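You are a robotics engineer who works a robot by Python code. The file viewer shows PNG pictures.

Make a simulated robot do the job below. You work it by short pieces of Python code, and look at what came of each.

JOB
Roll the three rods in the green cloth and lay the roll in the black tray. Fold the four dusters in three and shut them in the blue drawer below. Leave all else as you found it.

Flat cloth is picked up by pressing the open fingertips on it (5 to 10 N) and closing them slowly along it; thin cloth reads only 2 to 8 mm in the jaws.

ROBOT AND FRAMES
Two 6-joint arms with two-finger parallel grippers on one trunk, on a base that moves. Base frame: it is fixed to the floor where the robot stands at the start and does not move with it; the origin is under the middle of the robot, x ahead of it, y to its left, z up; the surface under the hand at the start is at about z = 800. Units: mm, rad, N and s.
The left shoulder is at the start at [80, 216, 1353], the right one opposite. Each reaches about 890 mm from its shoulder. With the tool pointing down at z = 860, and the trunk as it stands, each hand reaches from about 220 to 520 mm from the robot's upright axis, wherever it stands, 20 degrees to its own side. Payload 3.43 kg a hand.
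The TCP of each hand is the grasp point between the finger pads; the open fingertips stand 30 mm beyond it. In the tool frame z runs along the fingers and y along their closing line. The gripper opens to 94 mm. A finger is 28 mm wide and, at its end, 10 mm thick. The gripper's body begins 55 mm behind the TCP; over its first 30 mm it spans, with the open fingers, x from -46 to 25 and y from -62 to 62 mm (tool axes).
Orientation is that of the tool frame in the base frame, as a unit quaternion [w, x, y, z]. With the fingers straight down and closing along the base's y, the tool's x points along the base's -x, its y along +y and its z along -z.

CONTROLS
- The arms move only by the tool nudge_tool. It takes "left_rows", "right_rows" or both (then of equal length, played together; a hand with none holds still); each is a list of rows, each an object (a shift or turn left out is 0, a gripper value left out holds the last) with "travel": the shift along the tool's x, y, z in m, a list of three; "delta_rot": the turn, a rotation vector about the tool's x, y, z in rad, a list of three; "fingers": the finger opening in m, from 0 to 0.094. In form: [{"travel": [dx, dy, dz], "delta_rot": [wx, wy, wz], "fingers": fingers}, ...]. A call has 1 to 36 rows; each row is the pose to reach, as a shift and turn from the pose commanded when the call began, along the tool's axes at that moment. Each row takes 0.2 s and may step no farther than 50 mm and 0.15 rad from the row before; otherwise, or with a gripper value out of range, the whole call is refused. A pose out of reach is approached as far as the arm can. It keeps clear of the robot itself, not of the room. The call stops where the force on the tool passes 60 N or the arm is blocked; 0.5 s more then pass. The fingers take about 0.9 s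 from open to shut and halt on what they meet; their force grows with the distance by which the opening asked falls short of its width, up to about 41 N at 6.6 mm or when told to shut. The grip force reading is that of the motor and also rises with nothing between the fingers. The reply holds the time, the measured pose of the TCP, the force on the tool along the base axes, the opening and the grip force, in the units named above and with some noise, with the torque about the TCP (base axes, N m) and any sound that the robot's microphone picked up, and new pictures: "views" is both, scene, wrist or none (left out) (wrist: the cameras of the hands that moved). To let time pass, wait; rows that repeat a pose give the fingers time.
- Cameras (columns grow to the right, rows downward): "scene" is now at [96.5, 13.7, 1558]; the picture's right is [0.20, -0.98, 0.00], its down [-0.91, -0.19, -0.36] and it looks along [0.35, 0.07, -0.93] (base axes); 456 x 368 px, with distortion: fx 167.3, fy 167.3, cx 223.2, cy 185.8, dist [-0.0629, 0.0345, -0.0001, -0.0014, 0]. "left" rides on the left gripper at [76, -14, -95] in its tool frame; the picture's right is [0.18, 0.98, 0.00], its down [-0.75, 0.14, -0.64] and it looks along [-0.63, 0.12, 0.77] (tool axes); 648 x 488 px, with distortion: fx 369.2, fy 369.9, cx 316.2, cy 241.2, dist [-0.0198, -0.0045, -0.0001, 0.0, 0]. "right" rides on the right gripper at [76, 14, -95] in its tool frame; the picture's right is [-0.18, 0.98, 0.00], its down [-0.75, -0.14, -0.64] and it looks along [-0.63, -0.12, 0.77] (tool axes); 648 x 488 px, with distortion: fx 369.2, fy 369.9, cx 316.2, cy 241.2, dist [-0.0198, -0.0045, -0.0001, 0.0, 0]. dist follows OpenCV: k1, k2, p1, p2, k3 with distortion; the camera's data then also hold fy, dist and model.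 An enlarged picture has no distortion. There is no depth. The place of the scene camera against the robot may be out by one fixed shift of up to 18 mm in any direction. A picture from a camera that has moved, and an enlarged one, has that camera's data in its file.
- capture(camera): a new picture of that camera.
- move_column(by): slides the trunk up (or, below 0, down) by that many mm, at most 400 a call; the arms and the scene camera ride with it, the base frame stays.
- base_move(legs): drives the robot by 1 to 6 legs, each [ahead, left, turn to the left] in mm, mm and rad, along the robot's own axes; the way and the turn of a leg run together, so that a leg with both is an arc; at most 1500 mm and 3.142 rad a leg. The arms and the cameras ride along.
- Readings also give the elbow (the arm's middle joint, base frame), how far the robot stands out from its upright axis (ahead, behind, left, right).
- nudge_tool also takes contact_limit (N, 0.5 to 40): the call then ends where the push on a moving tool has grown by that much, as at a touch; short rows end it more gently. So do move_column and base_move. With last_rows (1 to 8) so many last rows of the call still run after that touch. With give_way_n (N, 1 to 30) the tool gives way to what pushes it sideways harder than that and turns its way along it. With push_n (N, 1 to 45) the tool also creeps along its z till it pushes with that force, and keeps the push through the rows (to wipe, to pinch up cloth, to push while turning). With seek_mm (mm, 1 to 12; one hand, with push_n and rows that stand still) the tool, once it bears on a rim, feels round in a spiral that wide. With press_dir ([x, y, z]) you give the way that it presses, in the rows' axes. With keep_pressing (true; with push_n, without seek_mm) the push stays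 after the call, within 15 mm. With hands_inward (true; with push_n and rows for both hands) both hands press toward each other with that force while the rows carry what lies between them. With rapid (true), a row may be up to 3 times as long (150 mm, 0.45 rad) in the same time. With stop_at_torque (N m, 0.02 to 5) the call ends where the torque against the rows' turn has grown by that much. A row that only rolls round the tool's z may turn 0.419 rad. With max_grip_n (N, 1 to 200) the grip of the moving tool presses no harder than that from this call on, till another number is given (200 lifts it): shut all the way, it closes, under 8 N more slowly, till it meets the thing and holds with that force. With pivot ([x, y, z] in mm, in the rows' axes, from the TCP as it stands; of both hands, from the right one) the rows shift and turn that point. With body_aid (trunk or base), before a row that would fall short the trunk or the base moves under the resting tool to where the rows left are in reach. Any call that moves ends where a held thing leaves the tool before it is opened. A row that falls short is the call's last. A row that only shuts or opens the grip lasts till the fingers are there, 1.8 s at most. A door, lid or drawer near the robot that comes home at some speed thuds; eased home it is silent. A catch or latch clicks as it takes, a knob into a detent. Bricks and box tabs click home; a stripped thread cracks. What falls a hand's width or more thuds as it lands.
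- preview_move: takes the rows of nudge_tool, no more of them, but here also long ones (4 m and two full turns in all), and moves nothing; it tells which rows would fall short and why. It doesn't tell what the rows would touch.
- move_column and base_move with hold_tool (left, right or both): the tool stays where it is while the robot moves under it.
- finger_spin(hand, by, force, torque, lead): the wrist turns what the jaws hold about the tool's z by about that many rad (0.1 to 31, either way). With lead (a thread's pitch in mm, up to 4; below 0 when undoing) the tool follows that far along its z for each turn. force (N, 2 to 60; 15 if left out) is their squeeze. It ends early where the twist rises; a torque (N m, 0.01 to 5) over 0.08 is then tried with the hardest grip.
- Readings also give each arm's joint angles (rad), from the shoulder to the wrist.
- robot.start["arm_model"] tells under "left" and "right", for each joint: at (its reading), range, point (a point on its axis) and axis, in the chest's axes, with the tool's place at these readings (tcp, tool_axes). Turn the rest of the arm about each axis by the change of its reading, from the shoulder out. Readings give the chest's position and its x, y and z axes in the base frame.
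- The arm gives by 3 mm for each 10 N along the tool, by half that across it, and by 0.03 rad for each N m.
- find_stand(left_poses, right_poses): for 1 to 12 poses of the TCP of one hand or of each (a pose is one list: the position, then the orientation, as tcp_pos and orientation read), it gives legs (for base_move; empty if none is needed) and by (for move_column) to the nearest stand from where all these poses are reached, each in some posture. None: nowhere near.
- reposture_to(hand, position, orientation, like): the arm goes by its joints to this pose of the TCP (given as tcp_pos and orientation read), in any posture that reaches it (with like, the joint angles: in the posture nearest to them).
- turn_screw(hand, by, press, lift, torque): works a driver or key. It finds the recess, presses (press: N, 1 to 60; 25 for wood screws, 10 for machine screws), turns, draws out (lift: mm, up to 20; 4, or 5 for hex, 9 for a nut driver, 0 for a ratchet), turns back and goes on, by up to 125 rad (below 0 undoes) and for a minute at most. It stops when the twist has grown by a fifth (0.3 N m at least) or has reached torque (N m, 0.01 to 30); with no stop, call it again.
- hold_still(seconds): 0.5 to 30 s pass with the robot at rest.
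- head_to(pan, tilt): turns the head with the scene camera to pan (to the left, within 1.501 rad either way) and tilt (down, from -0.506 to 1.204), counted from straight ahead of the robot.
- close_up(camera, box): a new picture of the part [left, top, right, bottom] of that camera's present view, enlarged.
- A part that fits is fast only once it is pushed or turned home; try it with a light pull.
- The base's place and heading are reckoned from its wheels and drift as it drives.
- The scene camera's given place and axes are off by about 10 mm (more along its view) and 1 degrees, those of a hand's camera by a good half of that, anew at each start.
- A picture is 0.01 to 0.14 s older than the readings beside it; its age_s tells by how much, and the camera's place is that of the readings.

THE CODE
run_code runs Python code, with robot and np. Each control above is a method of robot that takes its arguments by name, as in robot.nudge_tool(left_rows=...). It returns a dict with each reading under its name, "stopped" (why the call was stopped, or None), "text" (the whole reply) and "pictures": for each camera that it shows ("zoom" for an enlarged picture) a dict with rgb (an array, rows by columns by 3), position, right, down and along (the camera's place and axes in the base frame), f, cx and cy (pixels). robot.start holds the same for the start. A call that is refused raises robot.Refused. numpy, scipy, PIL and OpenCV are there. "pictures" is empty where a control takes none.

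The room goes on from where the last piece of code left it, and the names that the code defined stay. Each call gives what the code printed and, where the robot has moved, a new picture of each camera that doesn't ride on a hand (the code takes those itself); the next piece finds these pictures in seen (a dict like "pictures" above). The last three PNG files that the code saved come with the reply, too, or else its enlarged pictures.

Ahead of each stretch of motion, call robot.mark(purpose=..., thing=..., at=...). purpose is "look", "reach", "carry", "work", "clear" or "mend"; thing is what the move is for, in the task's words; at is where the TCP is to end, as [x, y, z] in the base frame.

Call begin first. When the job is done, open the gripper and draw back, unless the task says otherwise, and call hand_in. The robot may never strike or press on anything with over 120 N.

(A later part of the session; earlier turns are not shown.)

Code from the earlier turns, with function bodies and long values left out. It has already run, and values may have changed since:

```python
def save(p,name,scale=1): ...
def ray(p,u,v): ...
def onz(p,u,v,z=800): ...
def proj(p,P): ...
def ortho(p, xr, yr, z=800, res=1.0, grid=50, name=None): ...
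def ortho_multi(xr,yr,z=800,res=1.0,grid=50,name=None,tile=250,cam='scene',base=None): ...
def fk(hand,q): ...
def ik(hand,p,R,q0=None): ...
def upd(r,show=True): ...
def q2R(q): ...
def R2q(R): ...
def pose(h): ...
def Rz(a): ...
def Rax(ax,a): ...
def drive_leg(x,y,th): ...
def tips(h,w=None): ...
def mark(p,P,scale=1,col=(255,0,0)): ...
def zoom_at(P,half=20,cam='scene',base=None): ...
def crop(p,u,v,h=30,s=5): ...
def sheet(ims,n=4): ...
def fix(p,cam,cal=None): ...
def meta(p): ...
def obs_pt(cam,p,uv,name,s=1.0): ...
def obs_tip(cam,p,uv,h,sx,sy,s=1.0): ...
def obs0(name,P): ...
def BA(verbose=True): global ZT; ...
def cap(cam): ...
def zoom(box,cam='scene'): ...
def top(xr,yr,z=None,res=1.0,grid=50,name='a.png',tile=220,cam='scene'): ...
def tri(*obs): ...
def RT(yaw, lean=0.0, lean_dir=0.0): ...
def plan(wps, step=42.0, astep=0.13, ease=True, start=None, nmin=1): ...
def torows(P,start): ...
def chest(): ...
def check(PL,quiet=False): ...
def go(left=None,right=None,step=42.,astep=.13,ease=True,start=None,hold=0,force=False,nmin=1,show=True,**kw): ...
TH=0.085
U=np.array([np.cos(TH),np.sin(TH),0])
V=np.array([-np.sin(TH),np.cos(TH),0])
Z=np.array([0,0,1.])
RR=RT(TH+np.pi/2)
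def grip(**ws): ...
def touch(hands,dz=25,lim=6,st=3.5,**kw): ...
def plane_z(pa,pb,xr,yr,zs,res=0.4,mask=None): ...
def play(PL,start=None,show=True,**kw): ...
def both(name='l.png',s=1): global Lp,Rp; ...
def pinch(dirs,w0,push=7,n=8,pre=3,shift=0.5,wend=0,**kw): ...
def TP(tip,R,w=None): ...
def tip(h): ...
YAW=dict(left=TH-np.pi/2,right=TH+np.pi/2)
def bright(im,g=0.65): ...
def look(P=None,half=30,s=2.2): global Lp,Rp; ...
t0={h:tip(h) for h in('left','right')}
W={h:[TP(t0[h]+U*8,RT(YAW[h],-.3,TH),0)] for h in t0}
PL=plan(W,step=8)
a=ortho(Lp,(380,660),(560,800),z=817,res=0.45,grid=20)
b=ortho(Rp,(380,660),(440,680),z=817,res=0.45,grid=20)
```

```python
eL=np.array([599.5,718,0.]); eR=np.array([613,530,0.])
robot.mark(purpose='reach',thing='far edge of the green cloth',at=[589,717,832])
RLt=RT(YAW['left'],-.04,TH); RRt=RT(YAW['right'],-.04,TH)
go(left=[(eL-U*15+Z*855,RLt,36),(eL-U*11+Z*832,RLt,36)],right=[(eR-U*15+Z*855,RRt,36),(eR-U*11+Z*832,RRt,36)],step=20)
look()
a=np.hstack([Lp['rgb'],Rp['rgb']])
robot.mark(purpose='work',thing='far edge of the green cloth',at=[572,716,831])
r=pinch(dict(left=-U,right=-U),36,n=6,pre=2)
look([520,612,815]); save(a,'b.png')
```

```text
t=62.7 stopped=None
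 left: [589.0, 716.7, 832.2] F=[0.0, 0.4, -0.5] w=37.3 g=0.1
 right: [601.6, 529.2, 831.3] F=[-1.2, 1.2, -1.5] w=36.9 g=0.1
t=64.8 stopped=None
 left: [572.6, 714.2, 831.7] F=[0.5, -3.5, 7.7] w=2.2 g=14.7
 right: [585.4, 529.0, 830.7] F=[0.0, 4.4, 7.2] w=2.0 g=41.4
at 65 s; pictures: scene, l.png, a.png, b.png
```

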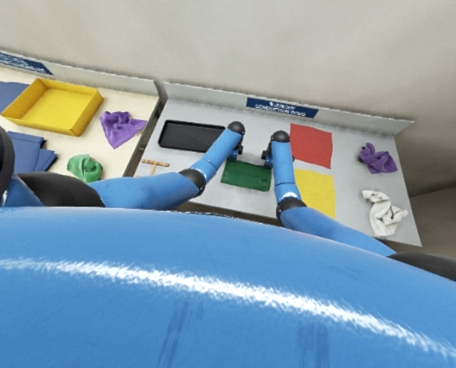

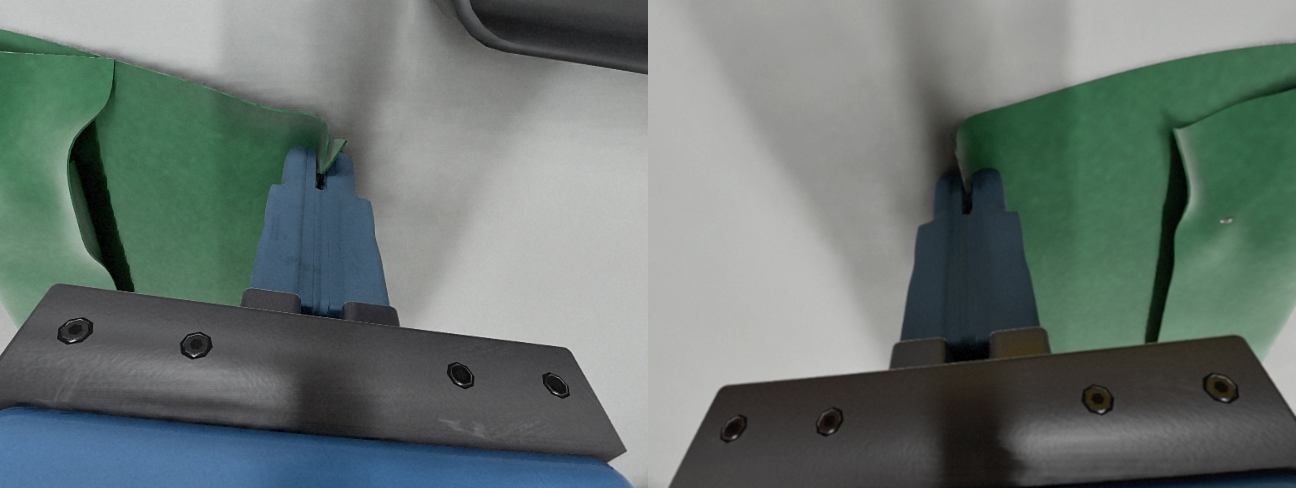

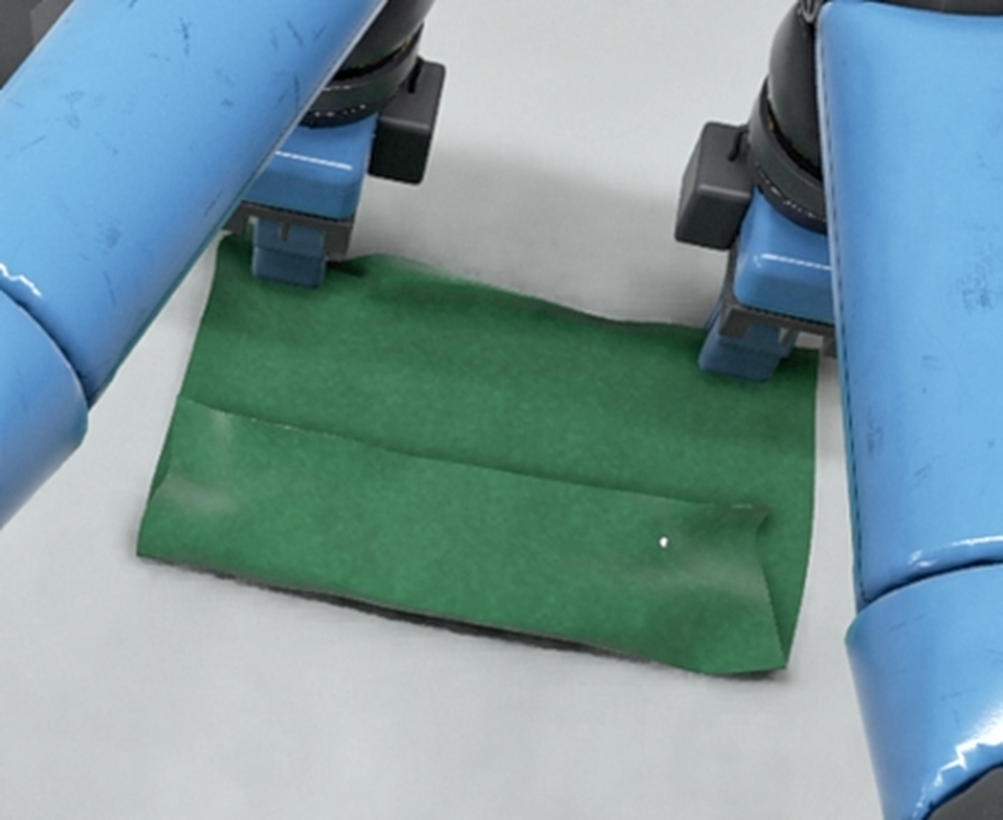

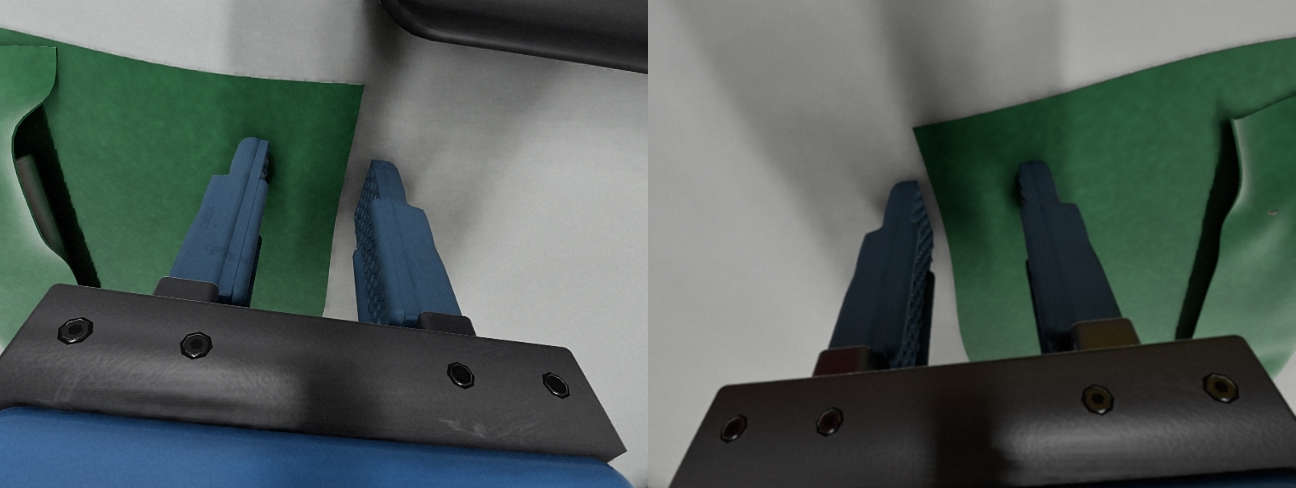

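```python
t0={h:tip(h)*[1,1,0]+Z*802-U*98 for h in('left','right')}
arc=[(91,18,0),(68,55,.05),(25,82,.15),(-20,74,.3),(-50,45,.45),(-60,22,.55)]
W={h:[TP(t0[h]+U*u+Z*z,RT(YAW[h],l,TH),0) for u,z,l in arc] for h in t0}
robot.mark(purpose='work',thing='green cloth round the rods',at=[398,699,850])
go(**W,step=22)
look([450,612,815])
top((340,600),(440,800),z=815,res=0.4,grid=20,name='b.png');
```

```text
t=67.8 stopped=None
 left: [397.3, 699.9, 846.4] F=[-0.7, -2.9, 0.2] w=2.1 g=13.9
 right: [410.8, 513.4, 847.4] F=[-0.4, 0.2, -2.1] w=2.0 g=41.0
at 68 s; pictures: scene, l.png, a.png, b.png
```

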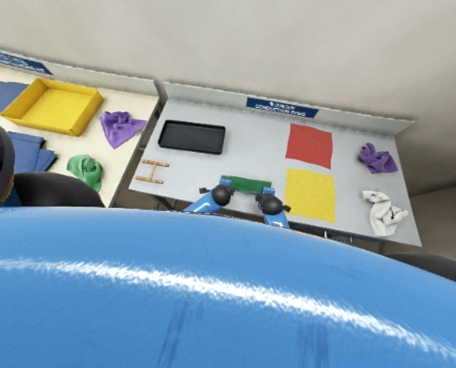

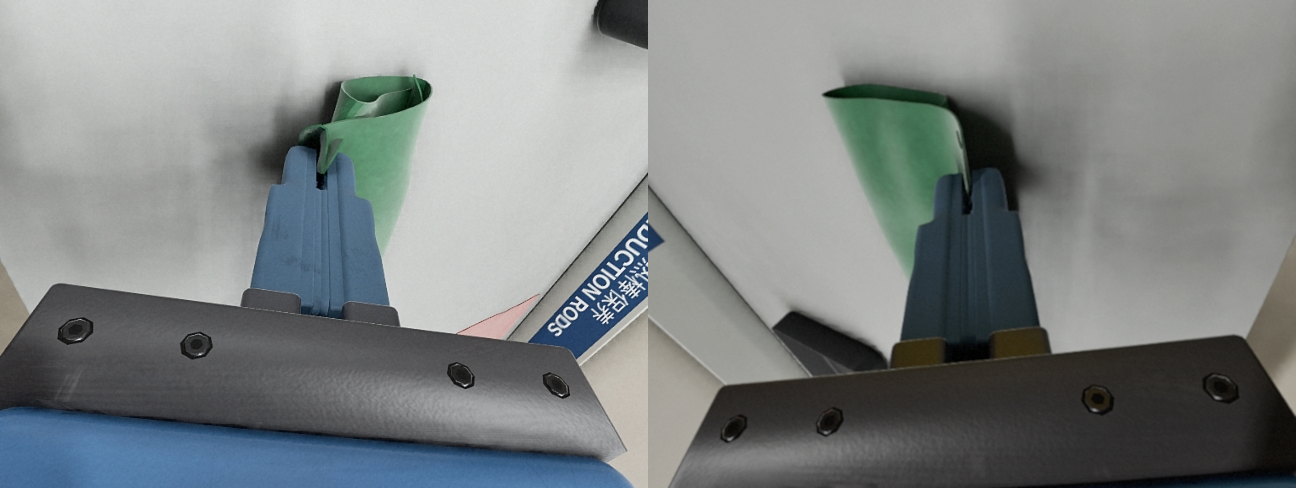

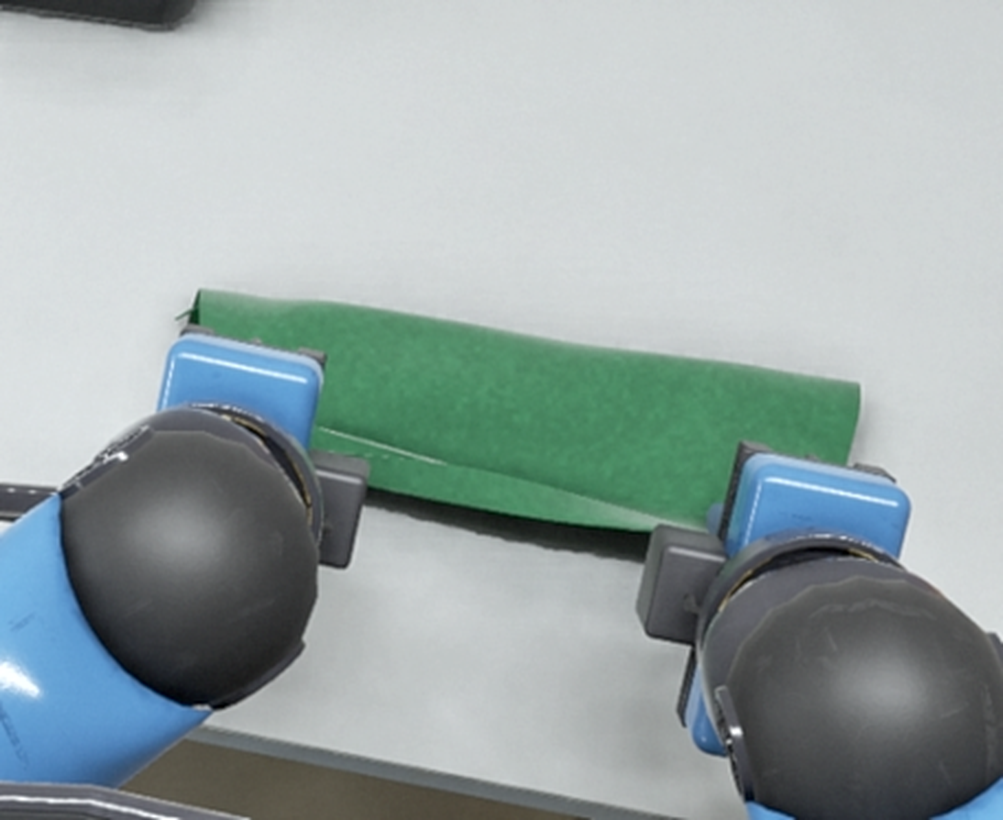

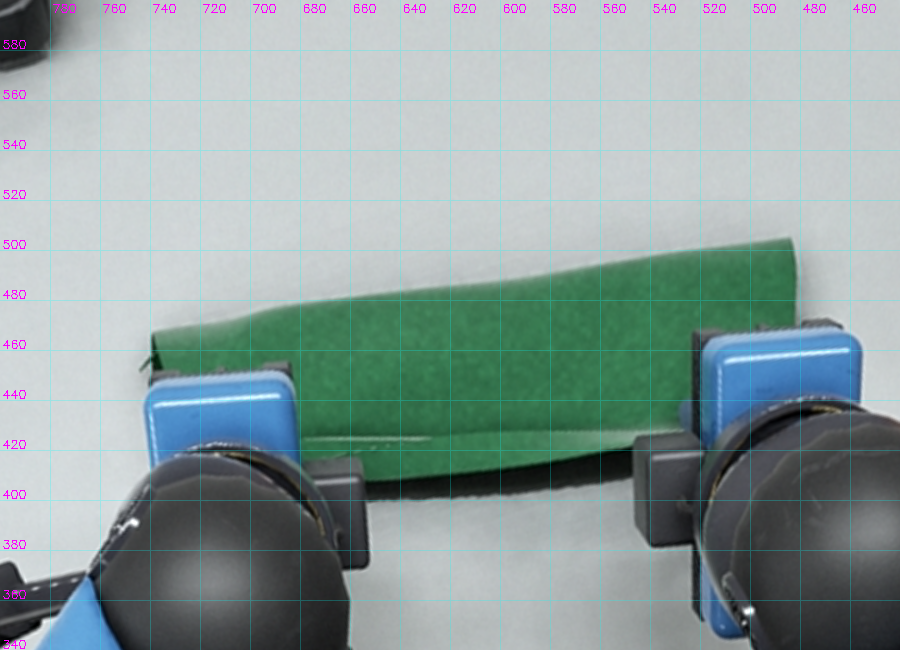

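```python
seq=[(-59,17,.48,0),(-59,14,.38,8),(-60,13,.3,20),(-65,11,.2,32),(-76,8,.1,36),(-90,6,0,36),(-104,7,0,36),(-112,18,0,40),(-112,36,0,50)]
PL={h:[TP(t0[h]+U*u+Z*z,RT(YAW[h],l,TH),w) for u,z,l,w in seq] for h in t0}
robot.mark(purpose='clear',thing='tail of the roll',at=[362,696,868])
print(check(PL)); play(PL)
look([450,612,815])
top((340,600),(440,800),z=812,res=0.4,grid=20,name='b.png');
```

```text
True
t=70.1 stopped=None
 left: [362.7, 697.5, 867.5] F=[-0.3, -0.1, -1.2] w=49.7 g=0.1
 right: [375.2, 511.0, 866.8] F=[-1.3, 2.0, -2.1] w=49.6 g=0.0
at 70 s; pictures: scene, l.png, a.png, b.png
```

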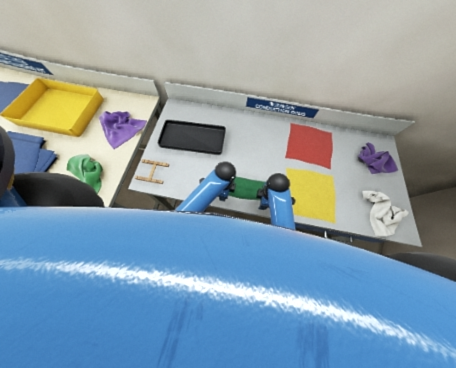

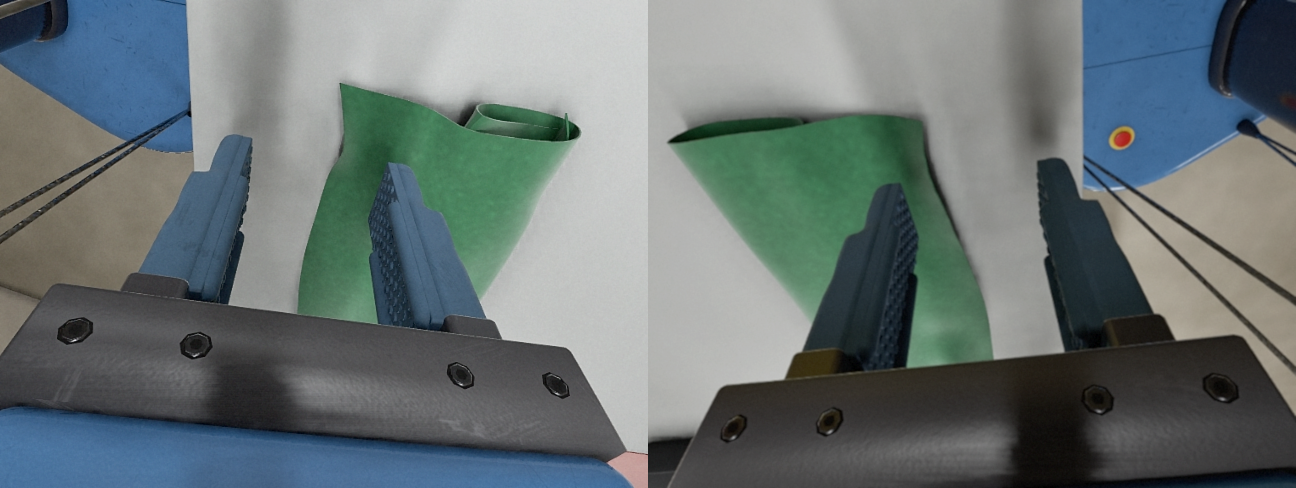

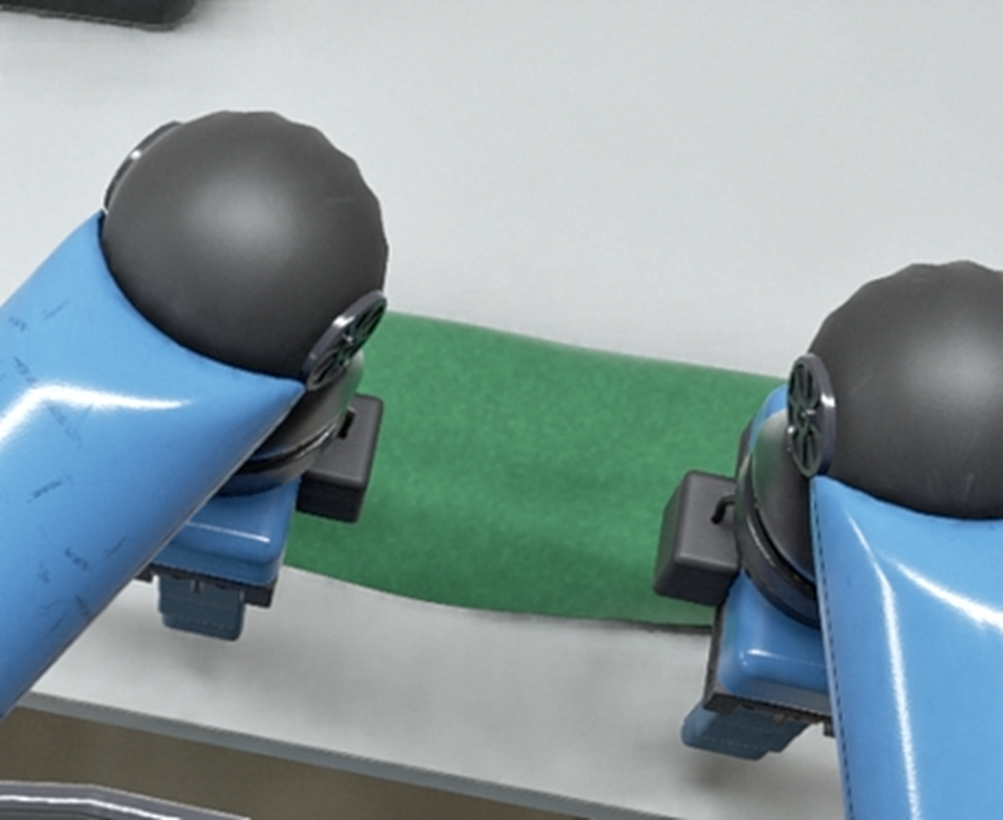

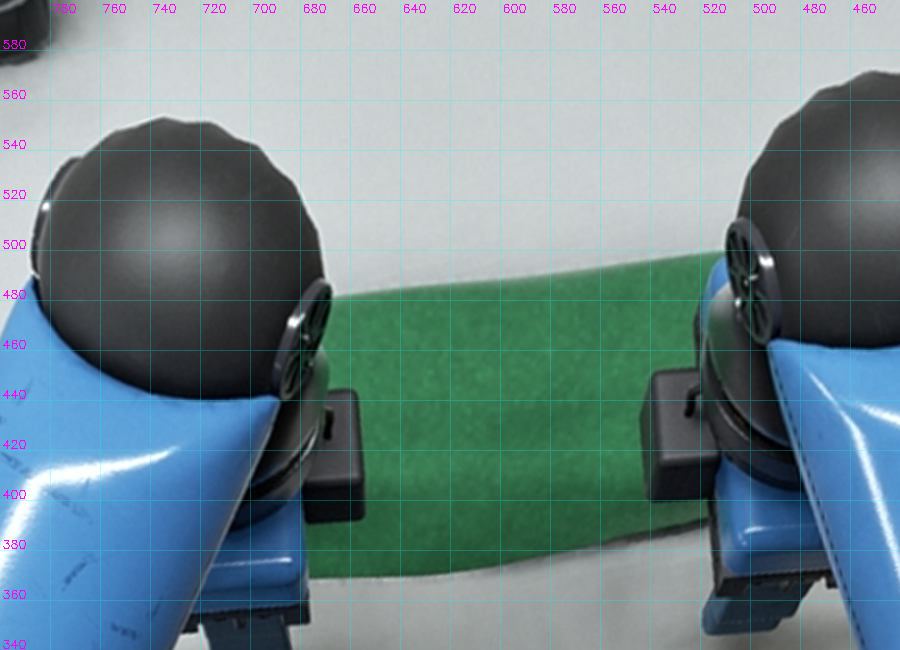

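```python
top((500,820),(760,1220),z=803,res=0.5,grid=20,name='a.png');
top((500,820),(760,1220),z=835,res=0.5,grid=20,name='b.png');
```

```text
at 70 s; pictures: a.png, b.png
```

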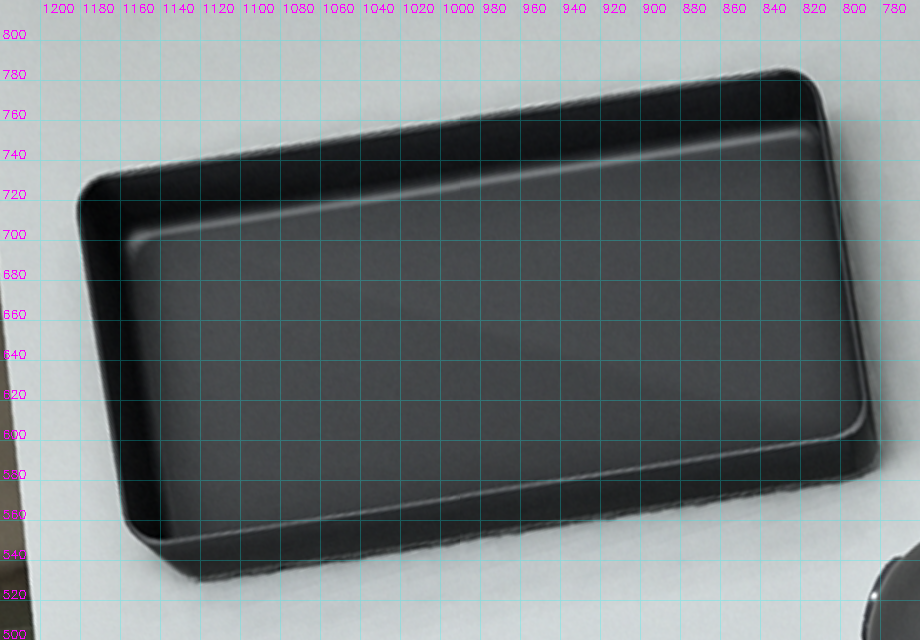

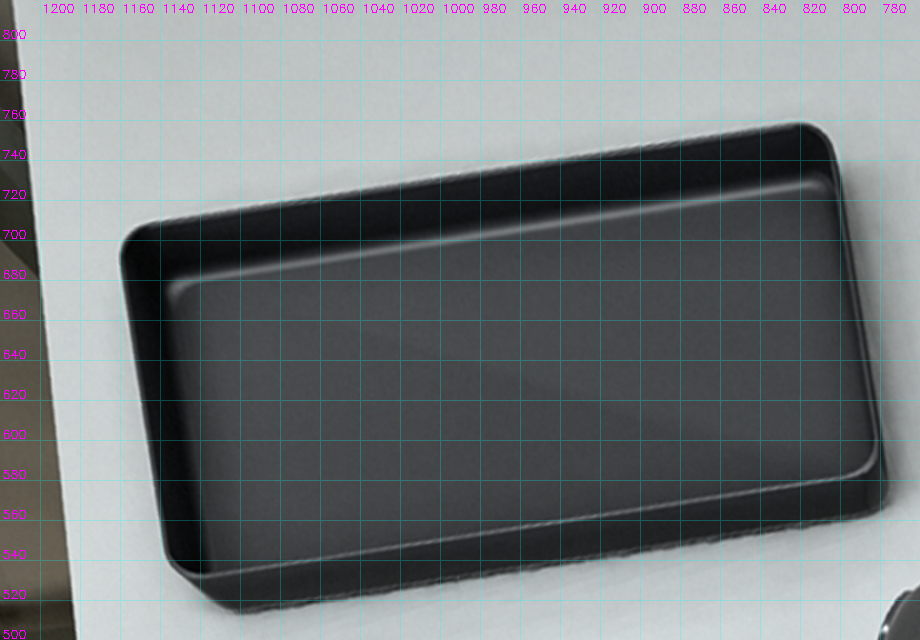

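```python
robot.mark(purpose='reach',thing='green roll',at=[461,614,834])
Rg=RT(.11-np.pi/2)
go(left=[([420,660,885],Rg,70),([459,616,866],Rg,72)],right=[([395,450,895],RR,50),([410,395,915],RR,40)],step=32)
look([450,612,815])
top((340,600),(440,800),z=812,res=0.4,grid=20,name='b.png');
```

```text
t=71.8 stopped=None
 left: [458.0, 615.0, 865.7] F=[-0.5, 0.6, 0.1] w=70.4 g=0.1
 right: [409.5, 394.5, 914.8] F=[-0.9, 1.6, -1.7] w=41.6 g=0.0
at 72 s; pictures: scene, l.png, a.png, b.png
```

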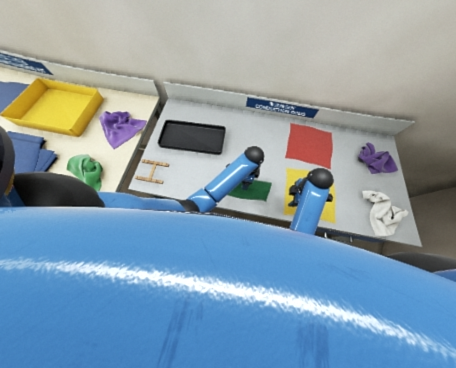

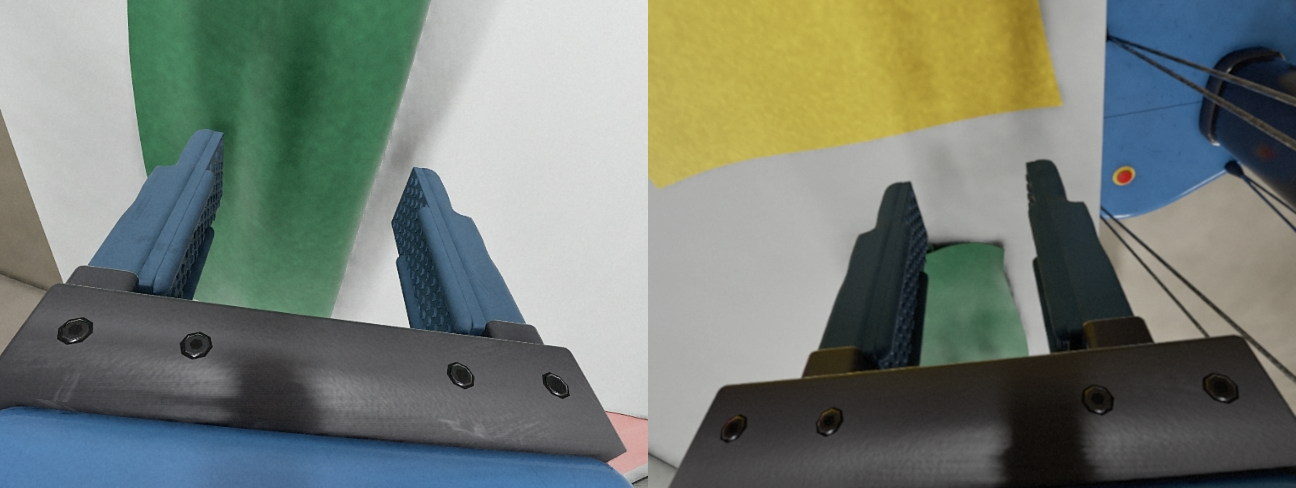

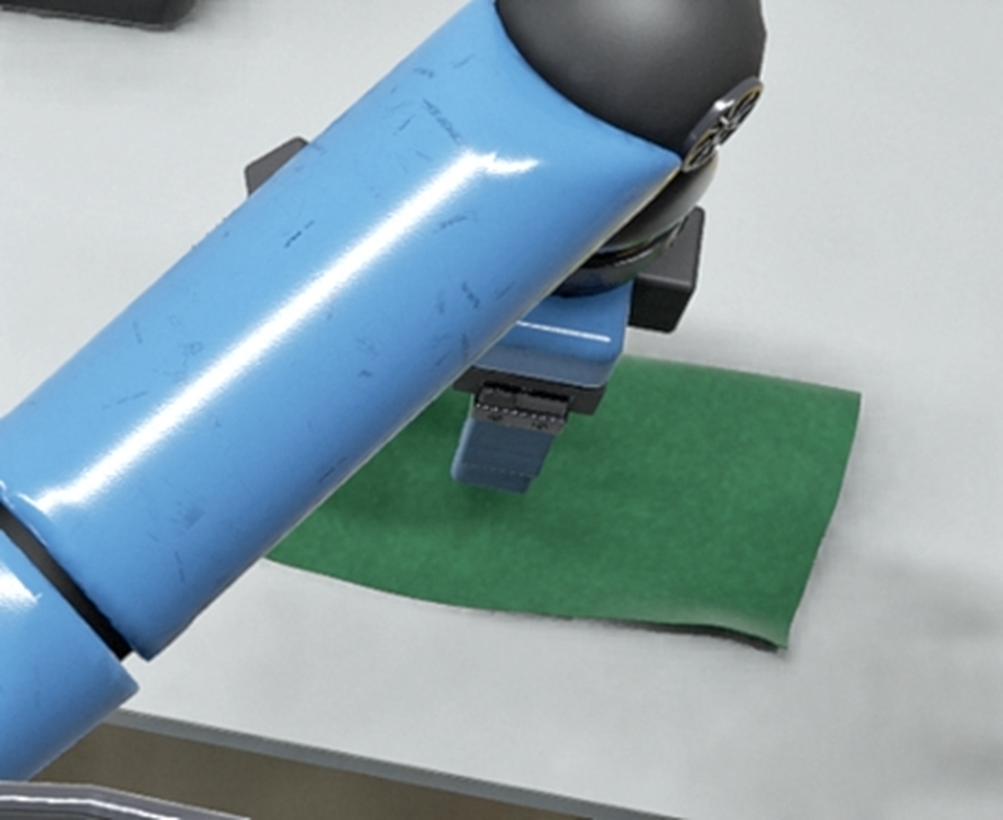

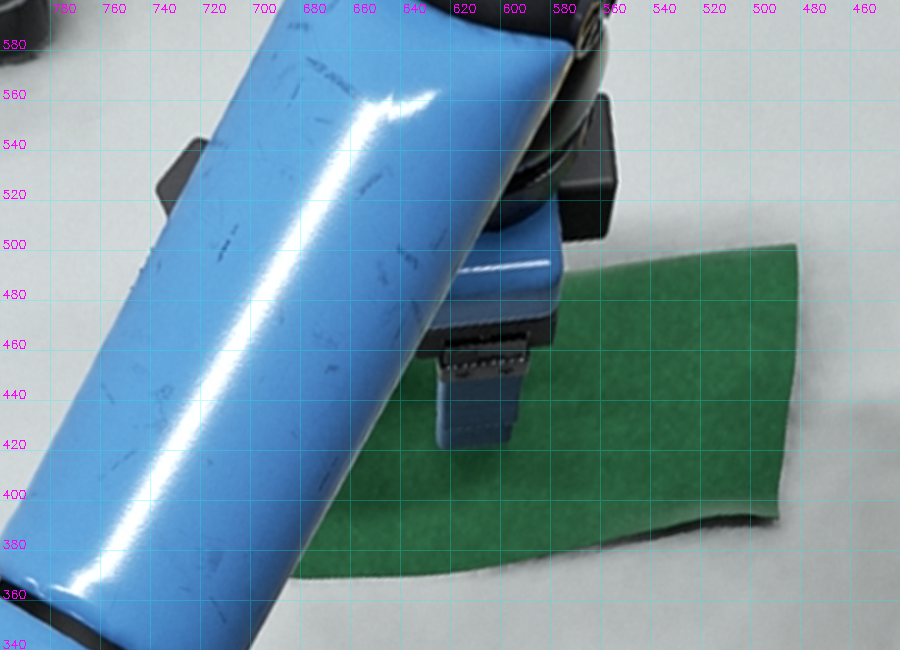

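```python
go(left=[([459.5,615,833.5],Rg,76)],step=14)
a=cap('left')
grip(left=0,max_grip_n=18)
Lp=cap('left'); save(bright(np.hstack([a['rgb'],Lp['rgb']]),.8),'l.png')
z=zoom_at([450,612,815],30); save(bright(z['rgb'],.8),'a.png',2)
```

```text
t=73.1 stopped=None
 left: [460.2, 615.4, 834.0] F=[-0.8, 0.0, -0.4] w=75.3 g=0.1
 right: [409.6, 394.8, 914.9] F=[-0.6, 1.4, -1.5] w=41.6 g=0.1
t=75.4 stopped=None
 left: [460.3, 615.2, 834.2] F=[-1.4, 0.6, 4.2] w=43.7 g=15.9
 right: [409.6, 394.6, 914.9] F=[-0.5, 1.3, -1.6] w=41.6 g=0.0
at 75 s; pictures: scene, l.png, a.png
```

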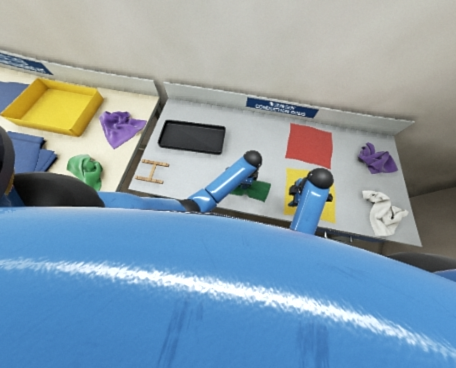

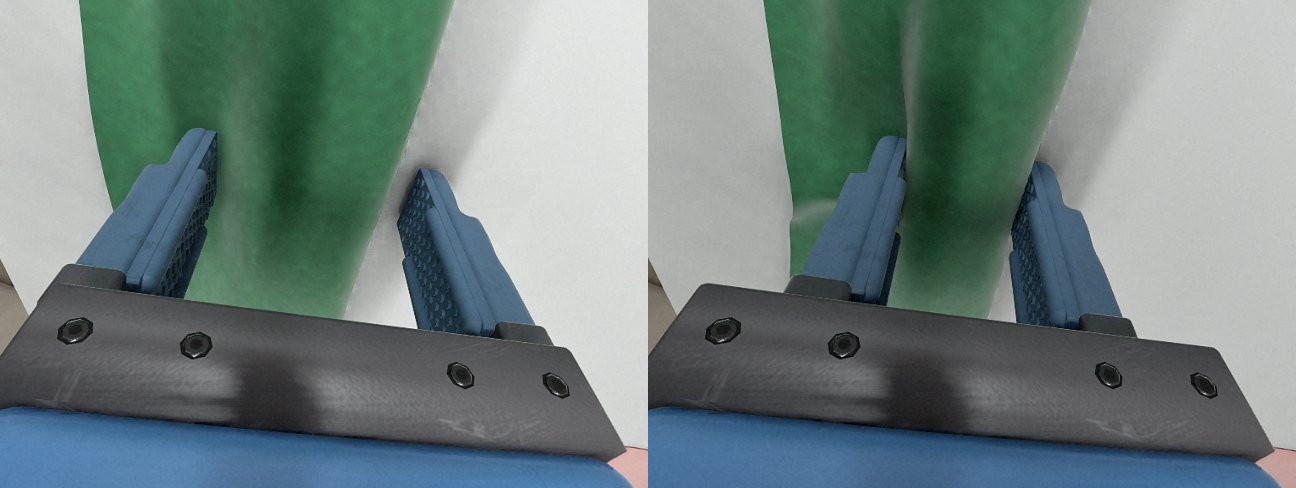

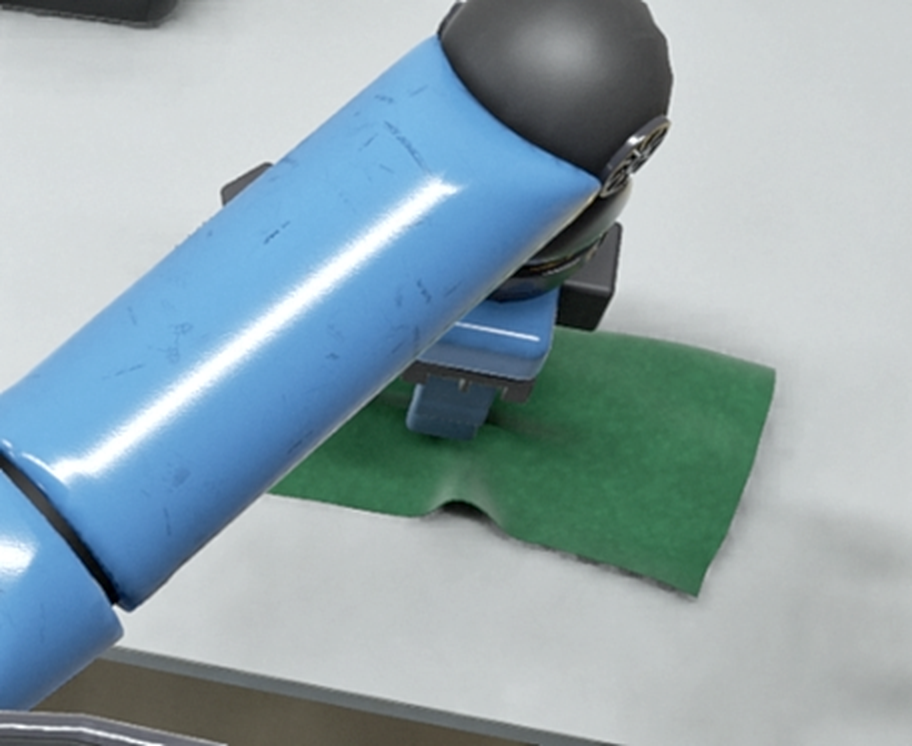

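```python
robot.mark(purpose='carry',thing='green roll',at=[625,967,838])
go(left=[([458,616,865],Rg),([466,640,915],Rg)],step=22)
look([470,640,870],half=36)
```

```text
t=76.6 stopped=stopped in row 4 (left hand): the held thing left the tool; the commanded pose is now the measured one
 left: [459.1, 622.6, 886.7] F=[0.1, -0.2, -1.5] w=27.8 g=0.1
 right: [409.7, 394.8, 914.9] F=[-0.4, 1.5, -1.5] w=41.6 g=0.1
  >> ['stopped in row 4 (left hand): the held thing left the tool; the commanded pose is now the measured one']
at 78 s; pictures: scene, l.png, a.png
```

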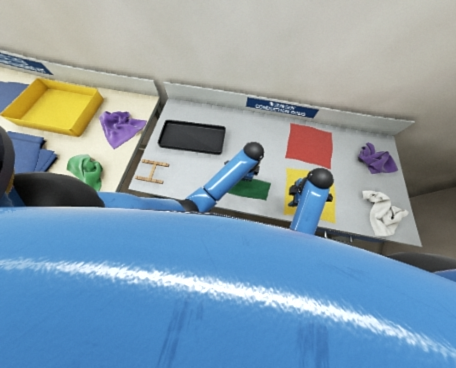

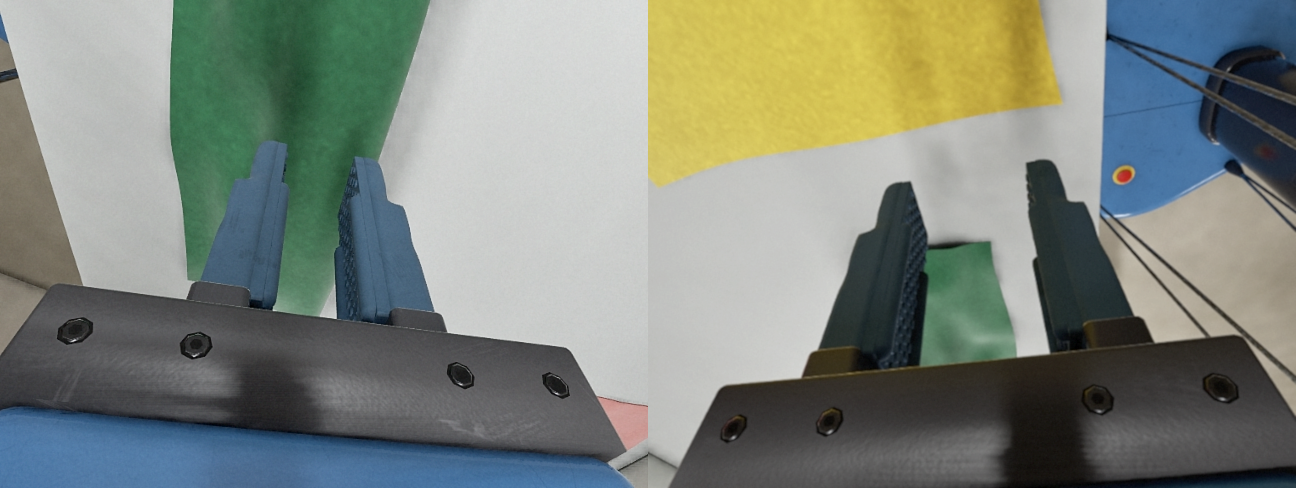

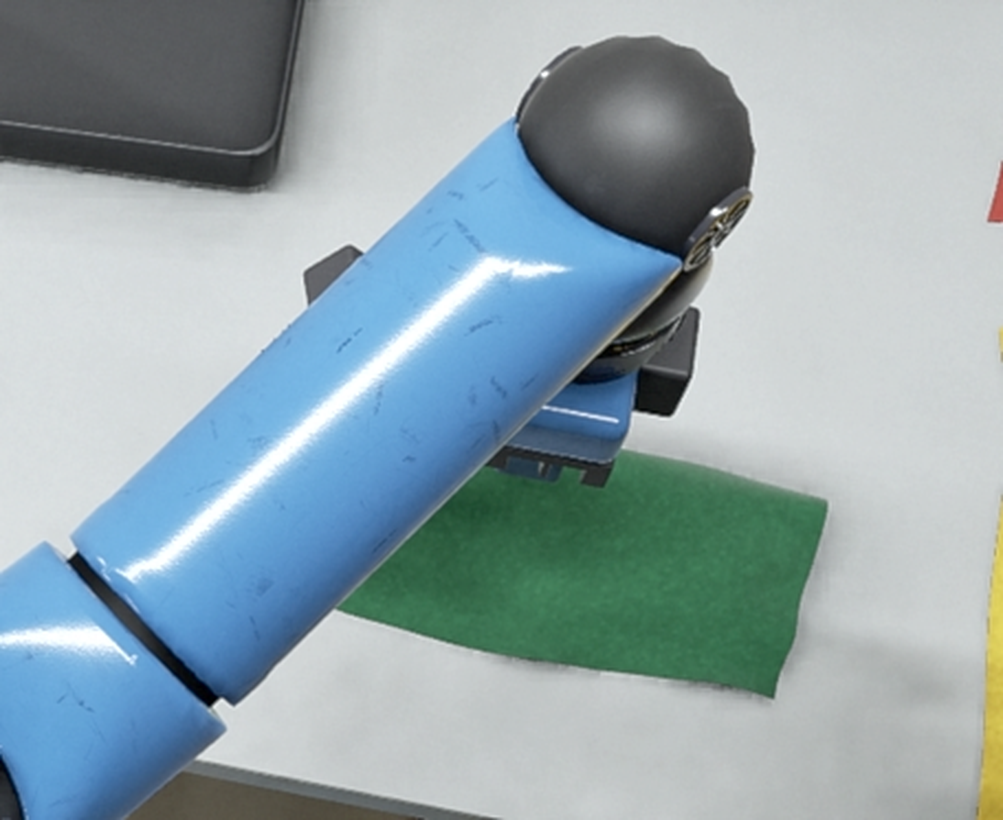

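```python
top((340,600),(440,800),z=812,res=0.4,grid=20,name='b.png');
Ur=np.array([np.cos(.12),np.sin(.12),0]); Vr=np.array([-np.sin(.12),np.cos(.12),0])
C=np.array([459,613,0.])
RgL=RT(.12-np.pi/2); RgR=RT(.12+np.pi/2)
robot.mark(purpose='mend',thing='ends of the green roll',at=[446,723,834])
go(left=[(C+Vr*70+Z*885,RgL,70),(C+Vr*110+Z*866,RgL,80)],right=[(C-Vr*150+Z*895,RgR,70),(C-Vr*110+Z*866,RgR,80)],step=32,max_grip_n=200)
look([450,612,815])
a=ortho(Lp,(340,560),(620,800),z=812,res=0.35,grid=20); b=ortho(Rp,(340,560),(440,620),z=812,res=0.35,grid=20); save(bright(np.hstack([a,b])),'c.png')
```

```text
t=79.8 stopped=None
 left: [445.4, 721.9, 865.8] F=[0.0, -0.5, 0.8] w=80.6 g=0.1
 right: [472.0, 504.2, 865.7] F=[-1.4, 1.1, -0.5] w=80.3 g=0.1
at 80 s; pictures: scene, l.png, a.png, c.png
```

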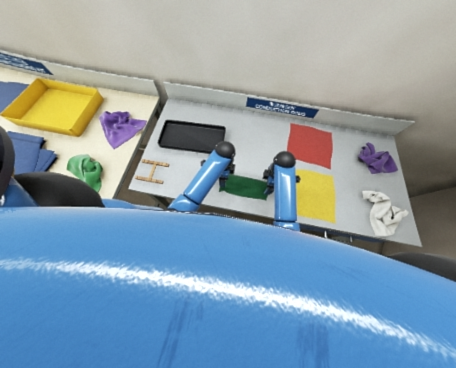

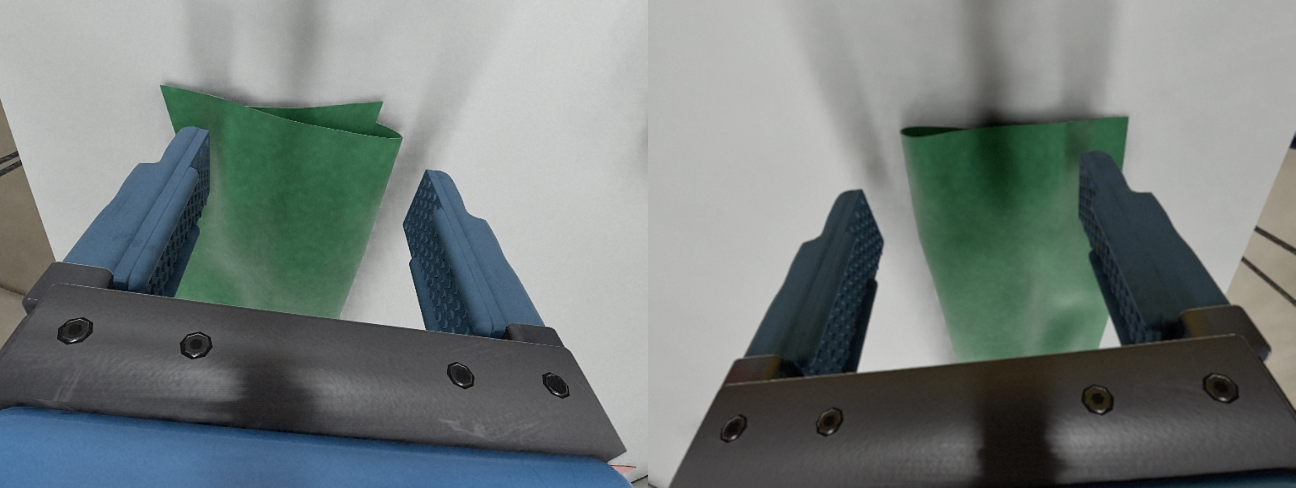

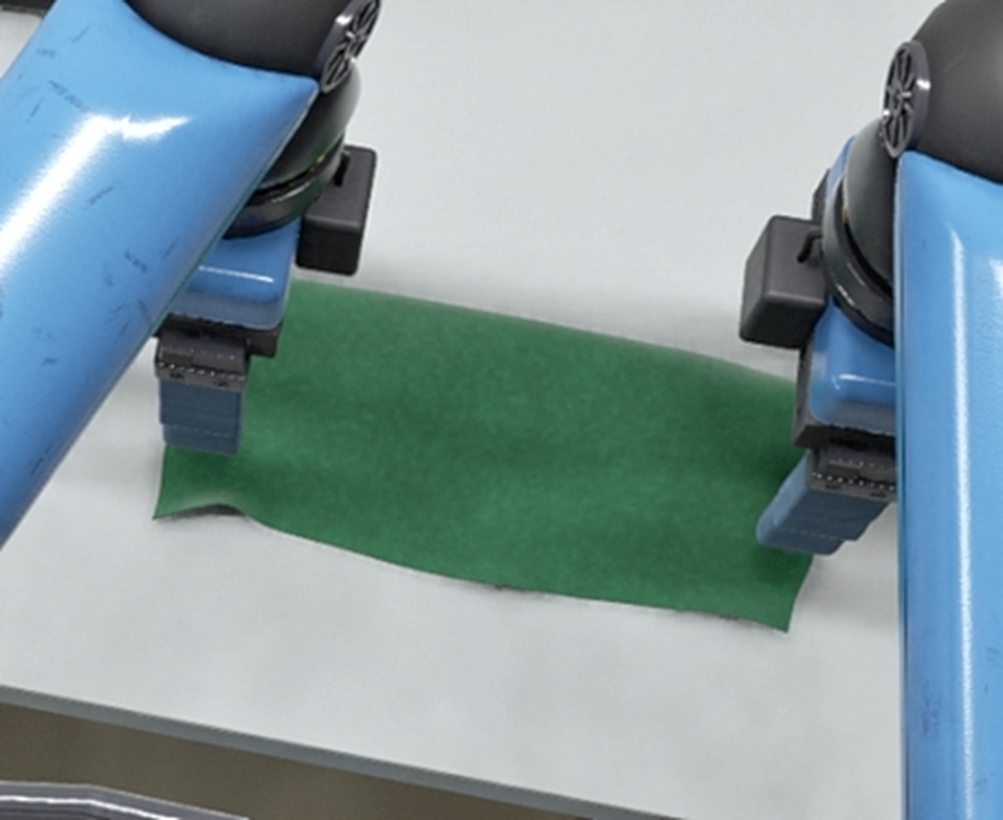

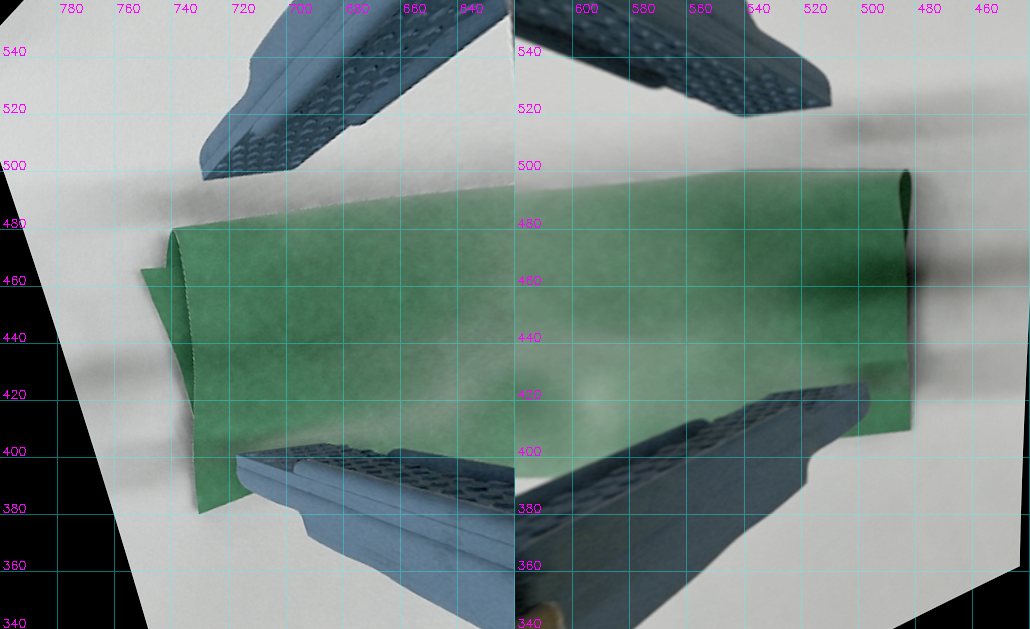

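```python
cL=np.array([453.5,721,0.]); cR=np.array([473,503,0.])
RgL=RT(.09-np.pi/2,-.02,.09); RgR=RT(.09+np.pi/2,-.02,.09)
go(left=[(cL+Z*833,RgL,70)],right=[(cR+Z*832.5,RgR,70)],step=14)
r=pinch(dict(left=U,right=U),70,push=5,n=8,pre=1,shift=0)
look([450,612,815])
```

```text
t=81.1 stopped=None
 left: [453.8, 721.5, 833.4] F=[-1.0, 0.4, -0.2] w=71.6 g=0.0
 right: [473.2, 502.6, 833.1] F=[-1.1, 2.1, -1.4] w=71.3 g=0.0
t=90.9 stopped=None
 left: [453.4, 720.6, 833.3] F=[-0.6, -2.8, 3.8] w=6.3 g=26.1
 right: [472.9, 503.7, 832.1] F=[-1.9, 1.7, 5.5] w=6.6 g=34.0
at 91 s; pictures: scene, l.png, a.png
```

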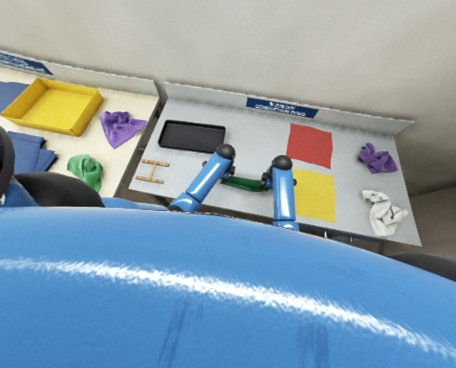

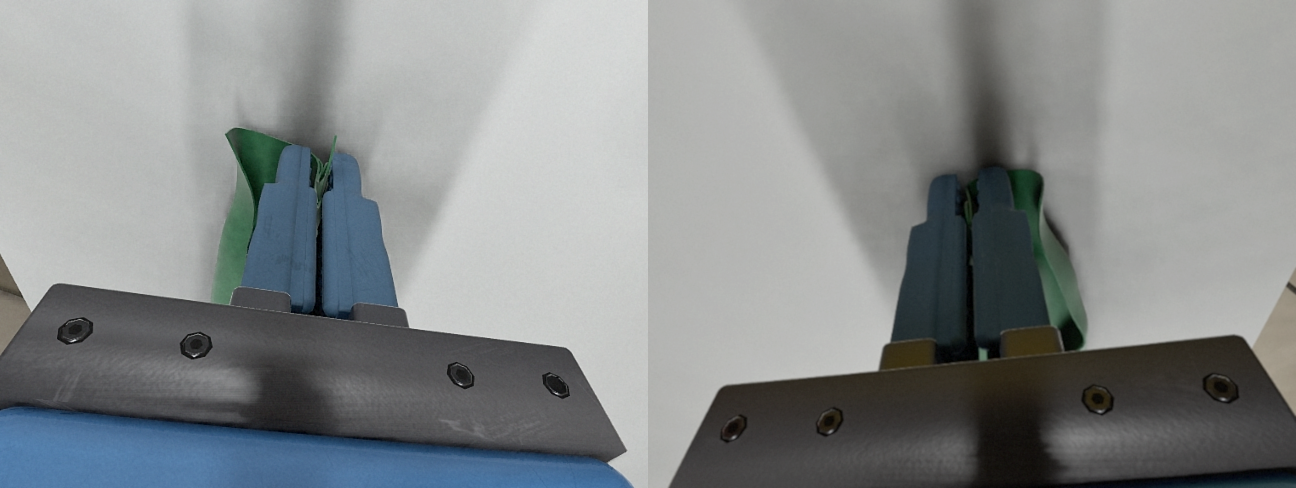

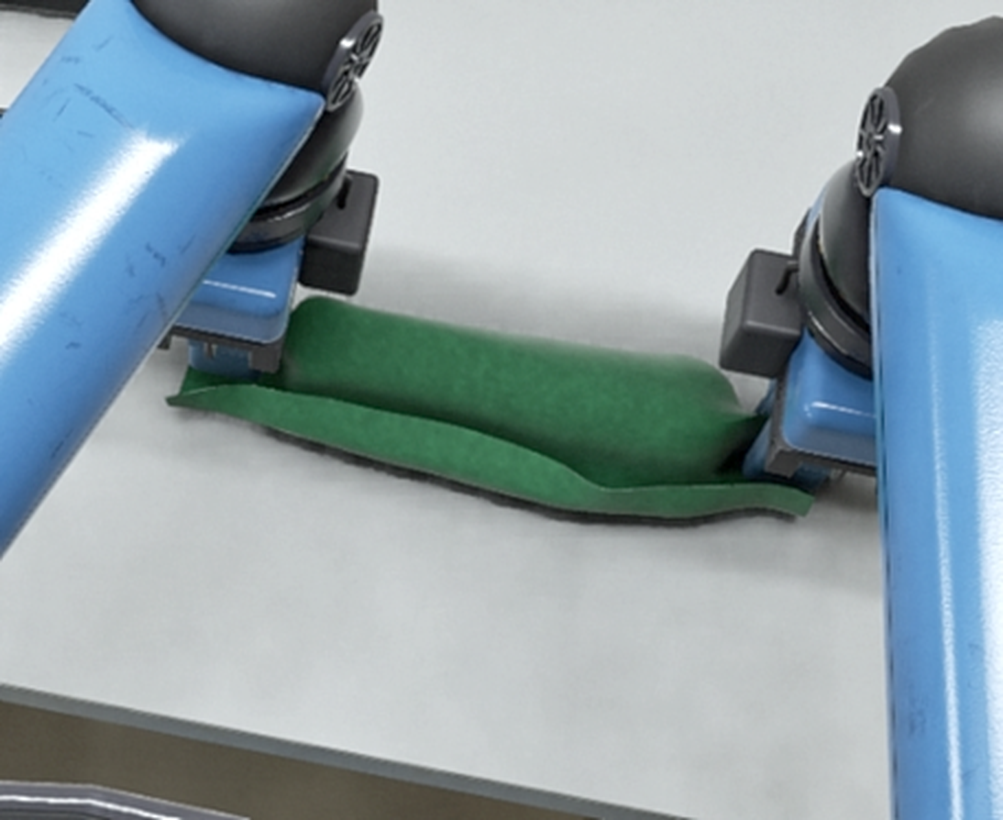

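```python
robot.mark(purpose='carry',thing='green roll',at=[615,1070,840])
RgL=RT(.09-np.pi/2); RgR=RT(.09+np.pi/2)
go(left=[(cL-V*4+Z*855,RgL),(cL-V*6+Z*880,RgL)],right=[(cR+V*4+Z*855,RgR),(cR+V*6+Z*880,RgR)],step=10)
look([460,612,840])
```

```text
t=92.7 stopped=None
 left: [454.5, 715.0, 877.4] F=[-0.3, -0.8, -3.4] w=6.3 g=25.9
 right: [472.3, 508.0, 876.6] F=[-0.8, 0.9, -2.2] w=6.5 g=33.7
at 93 s; pictures: scene, l.png, a.png
```

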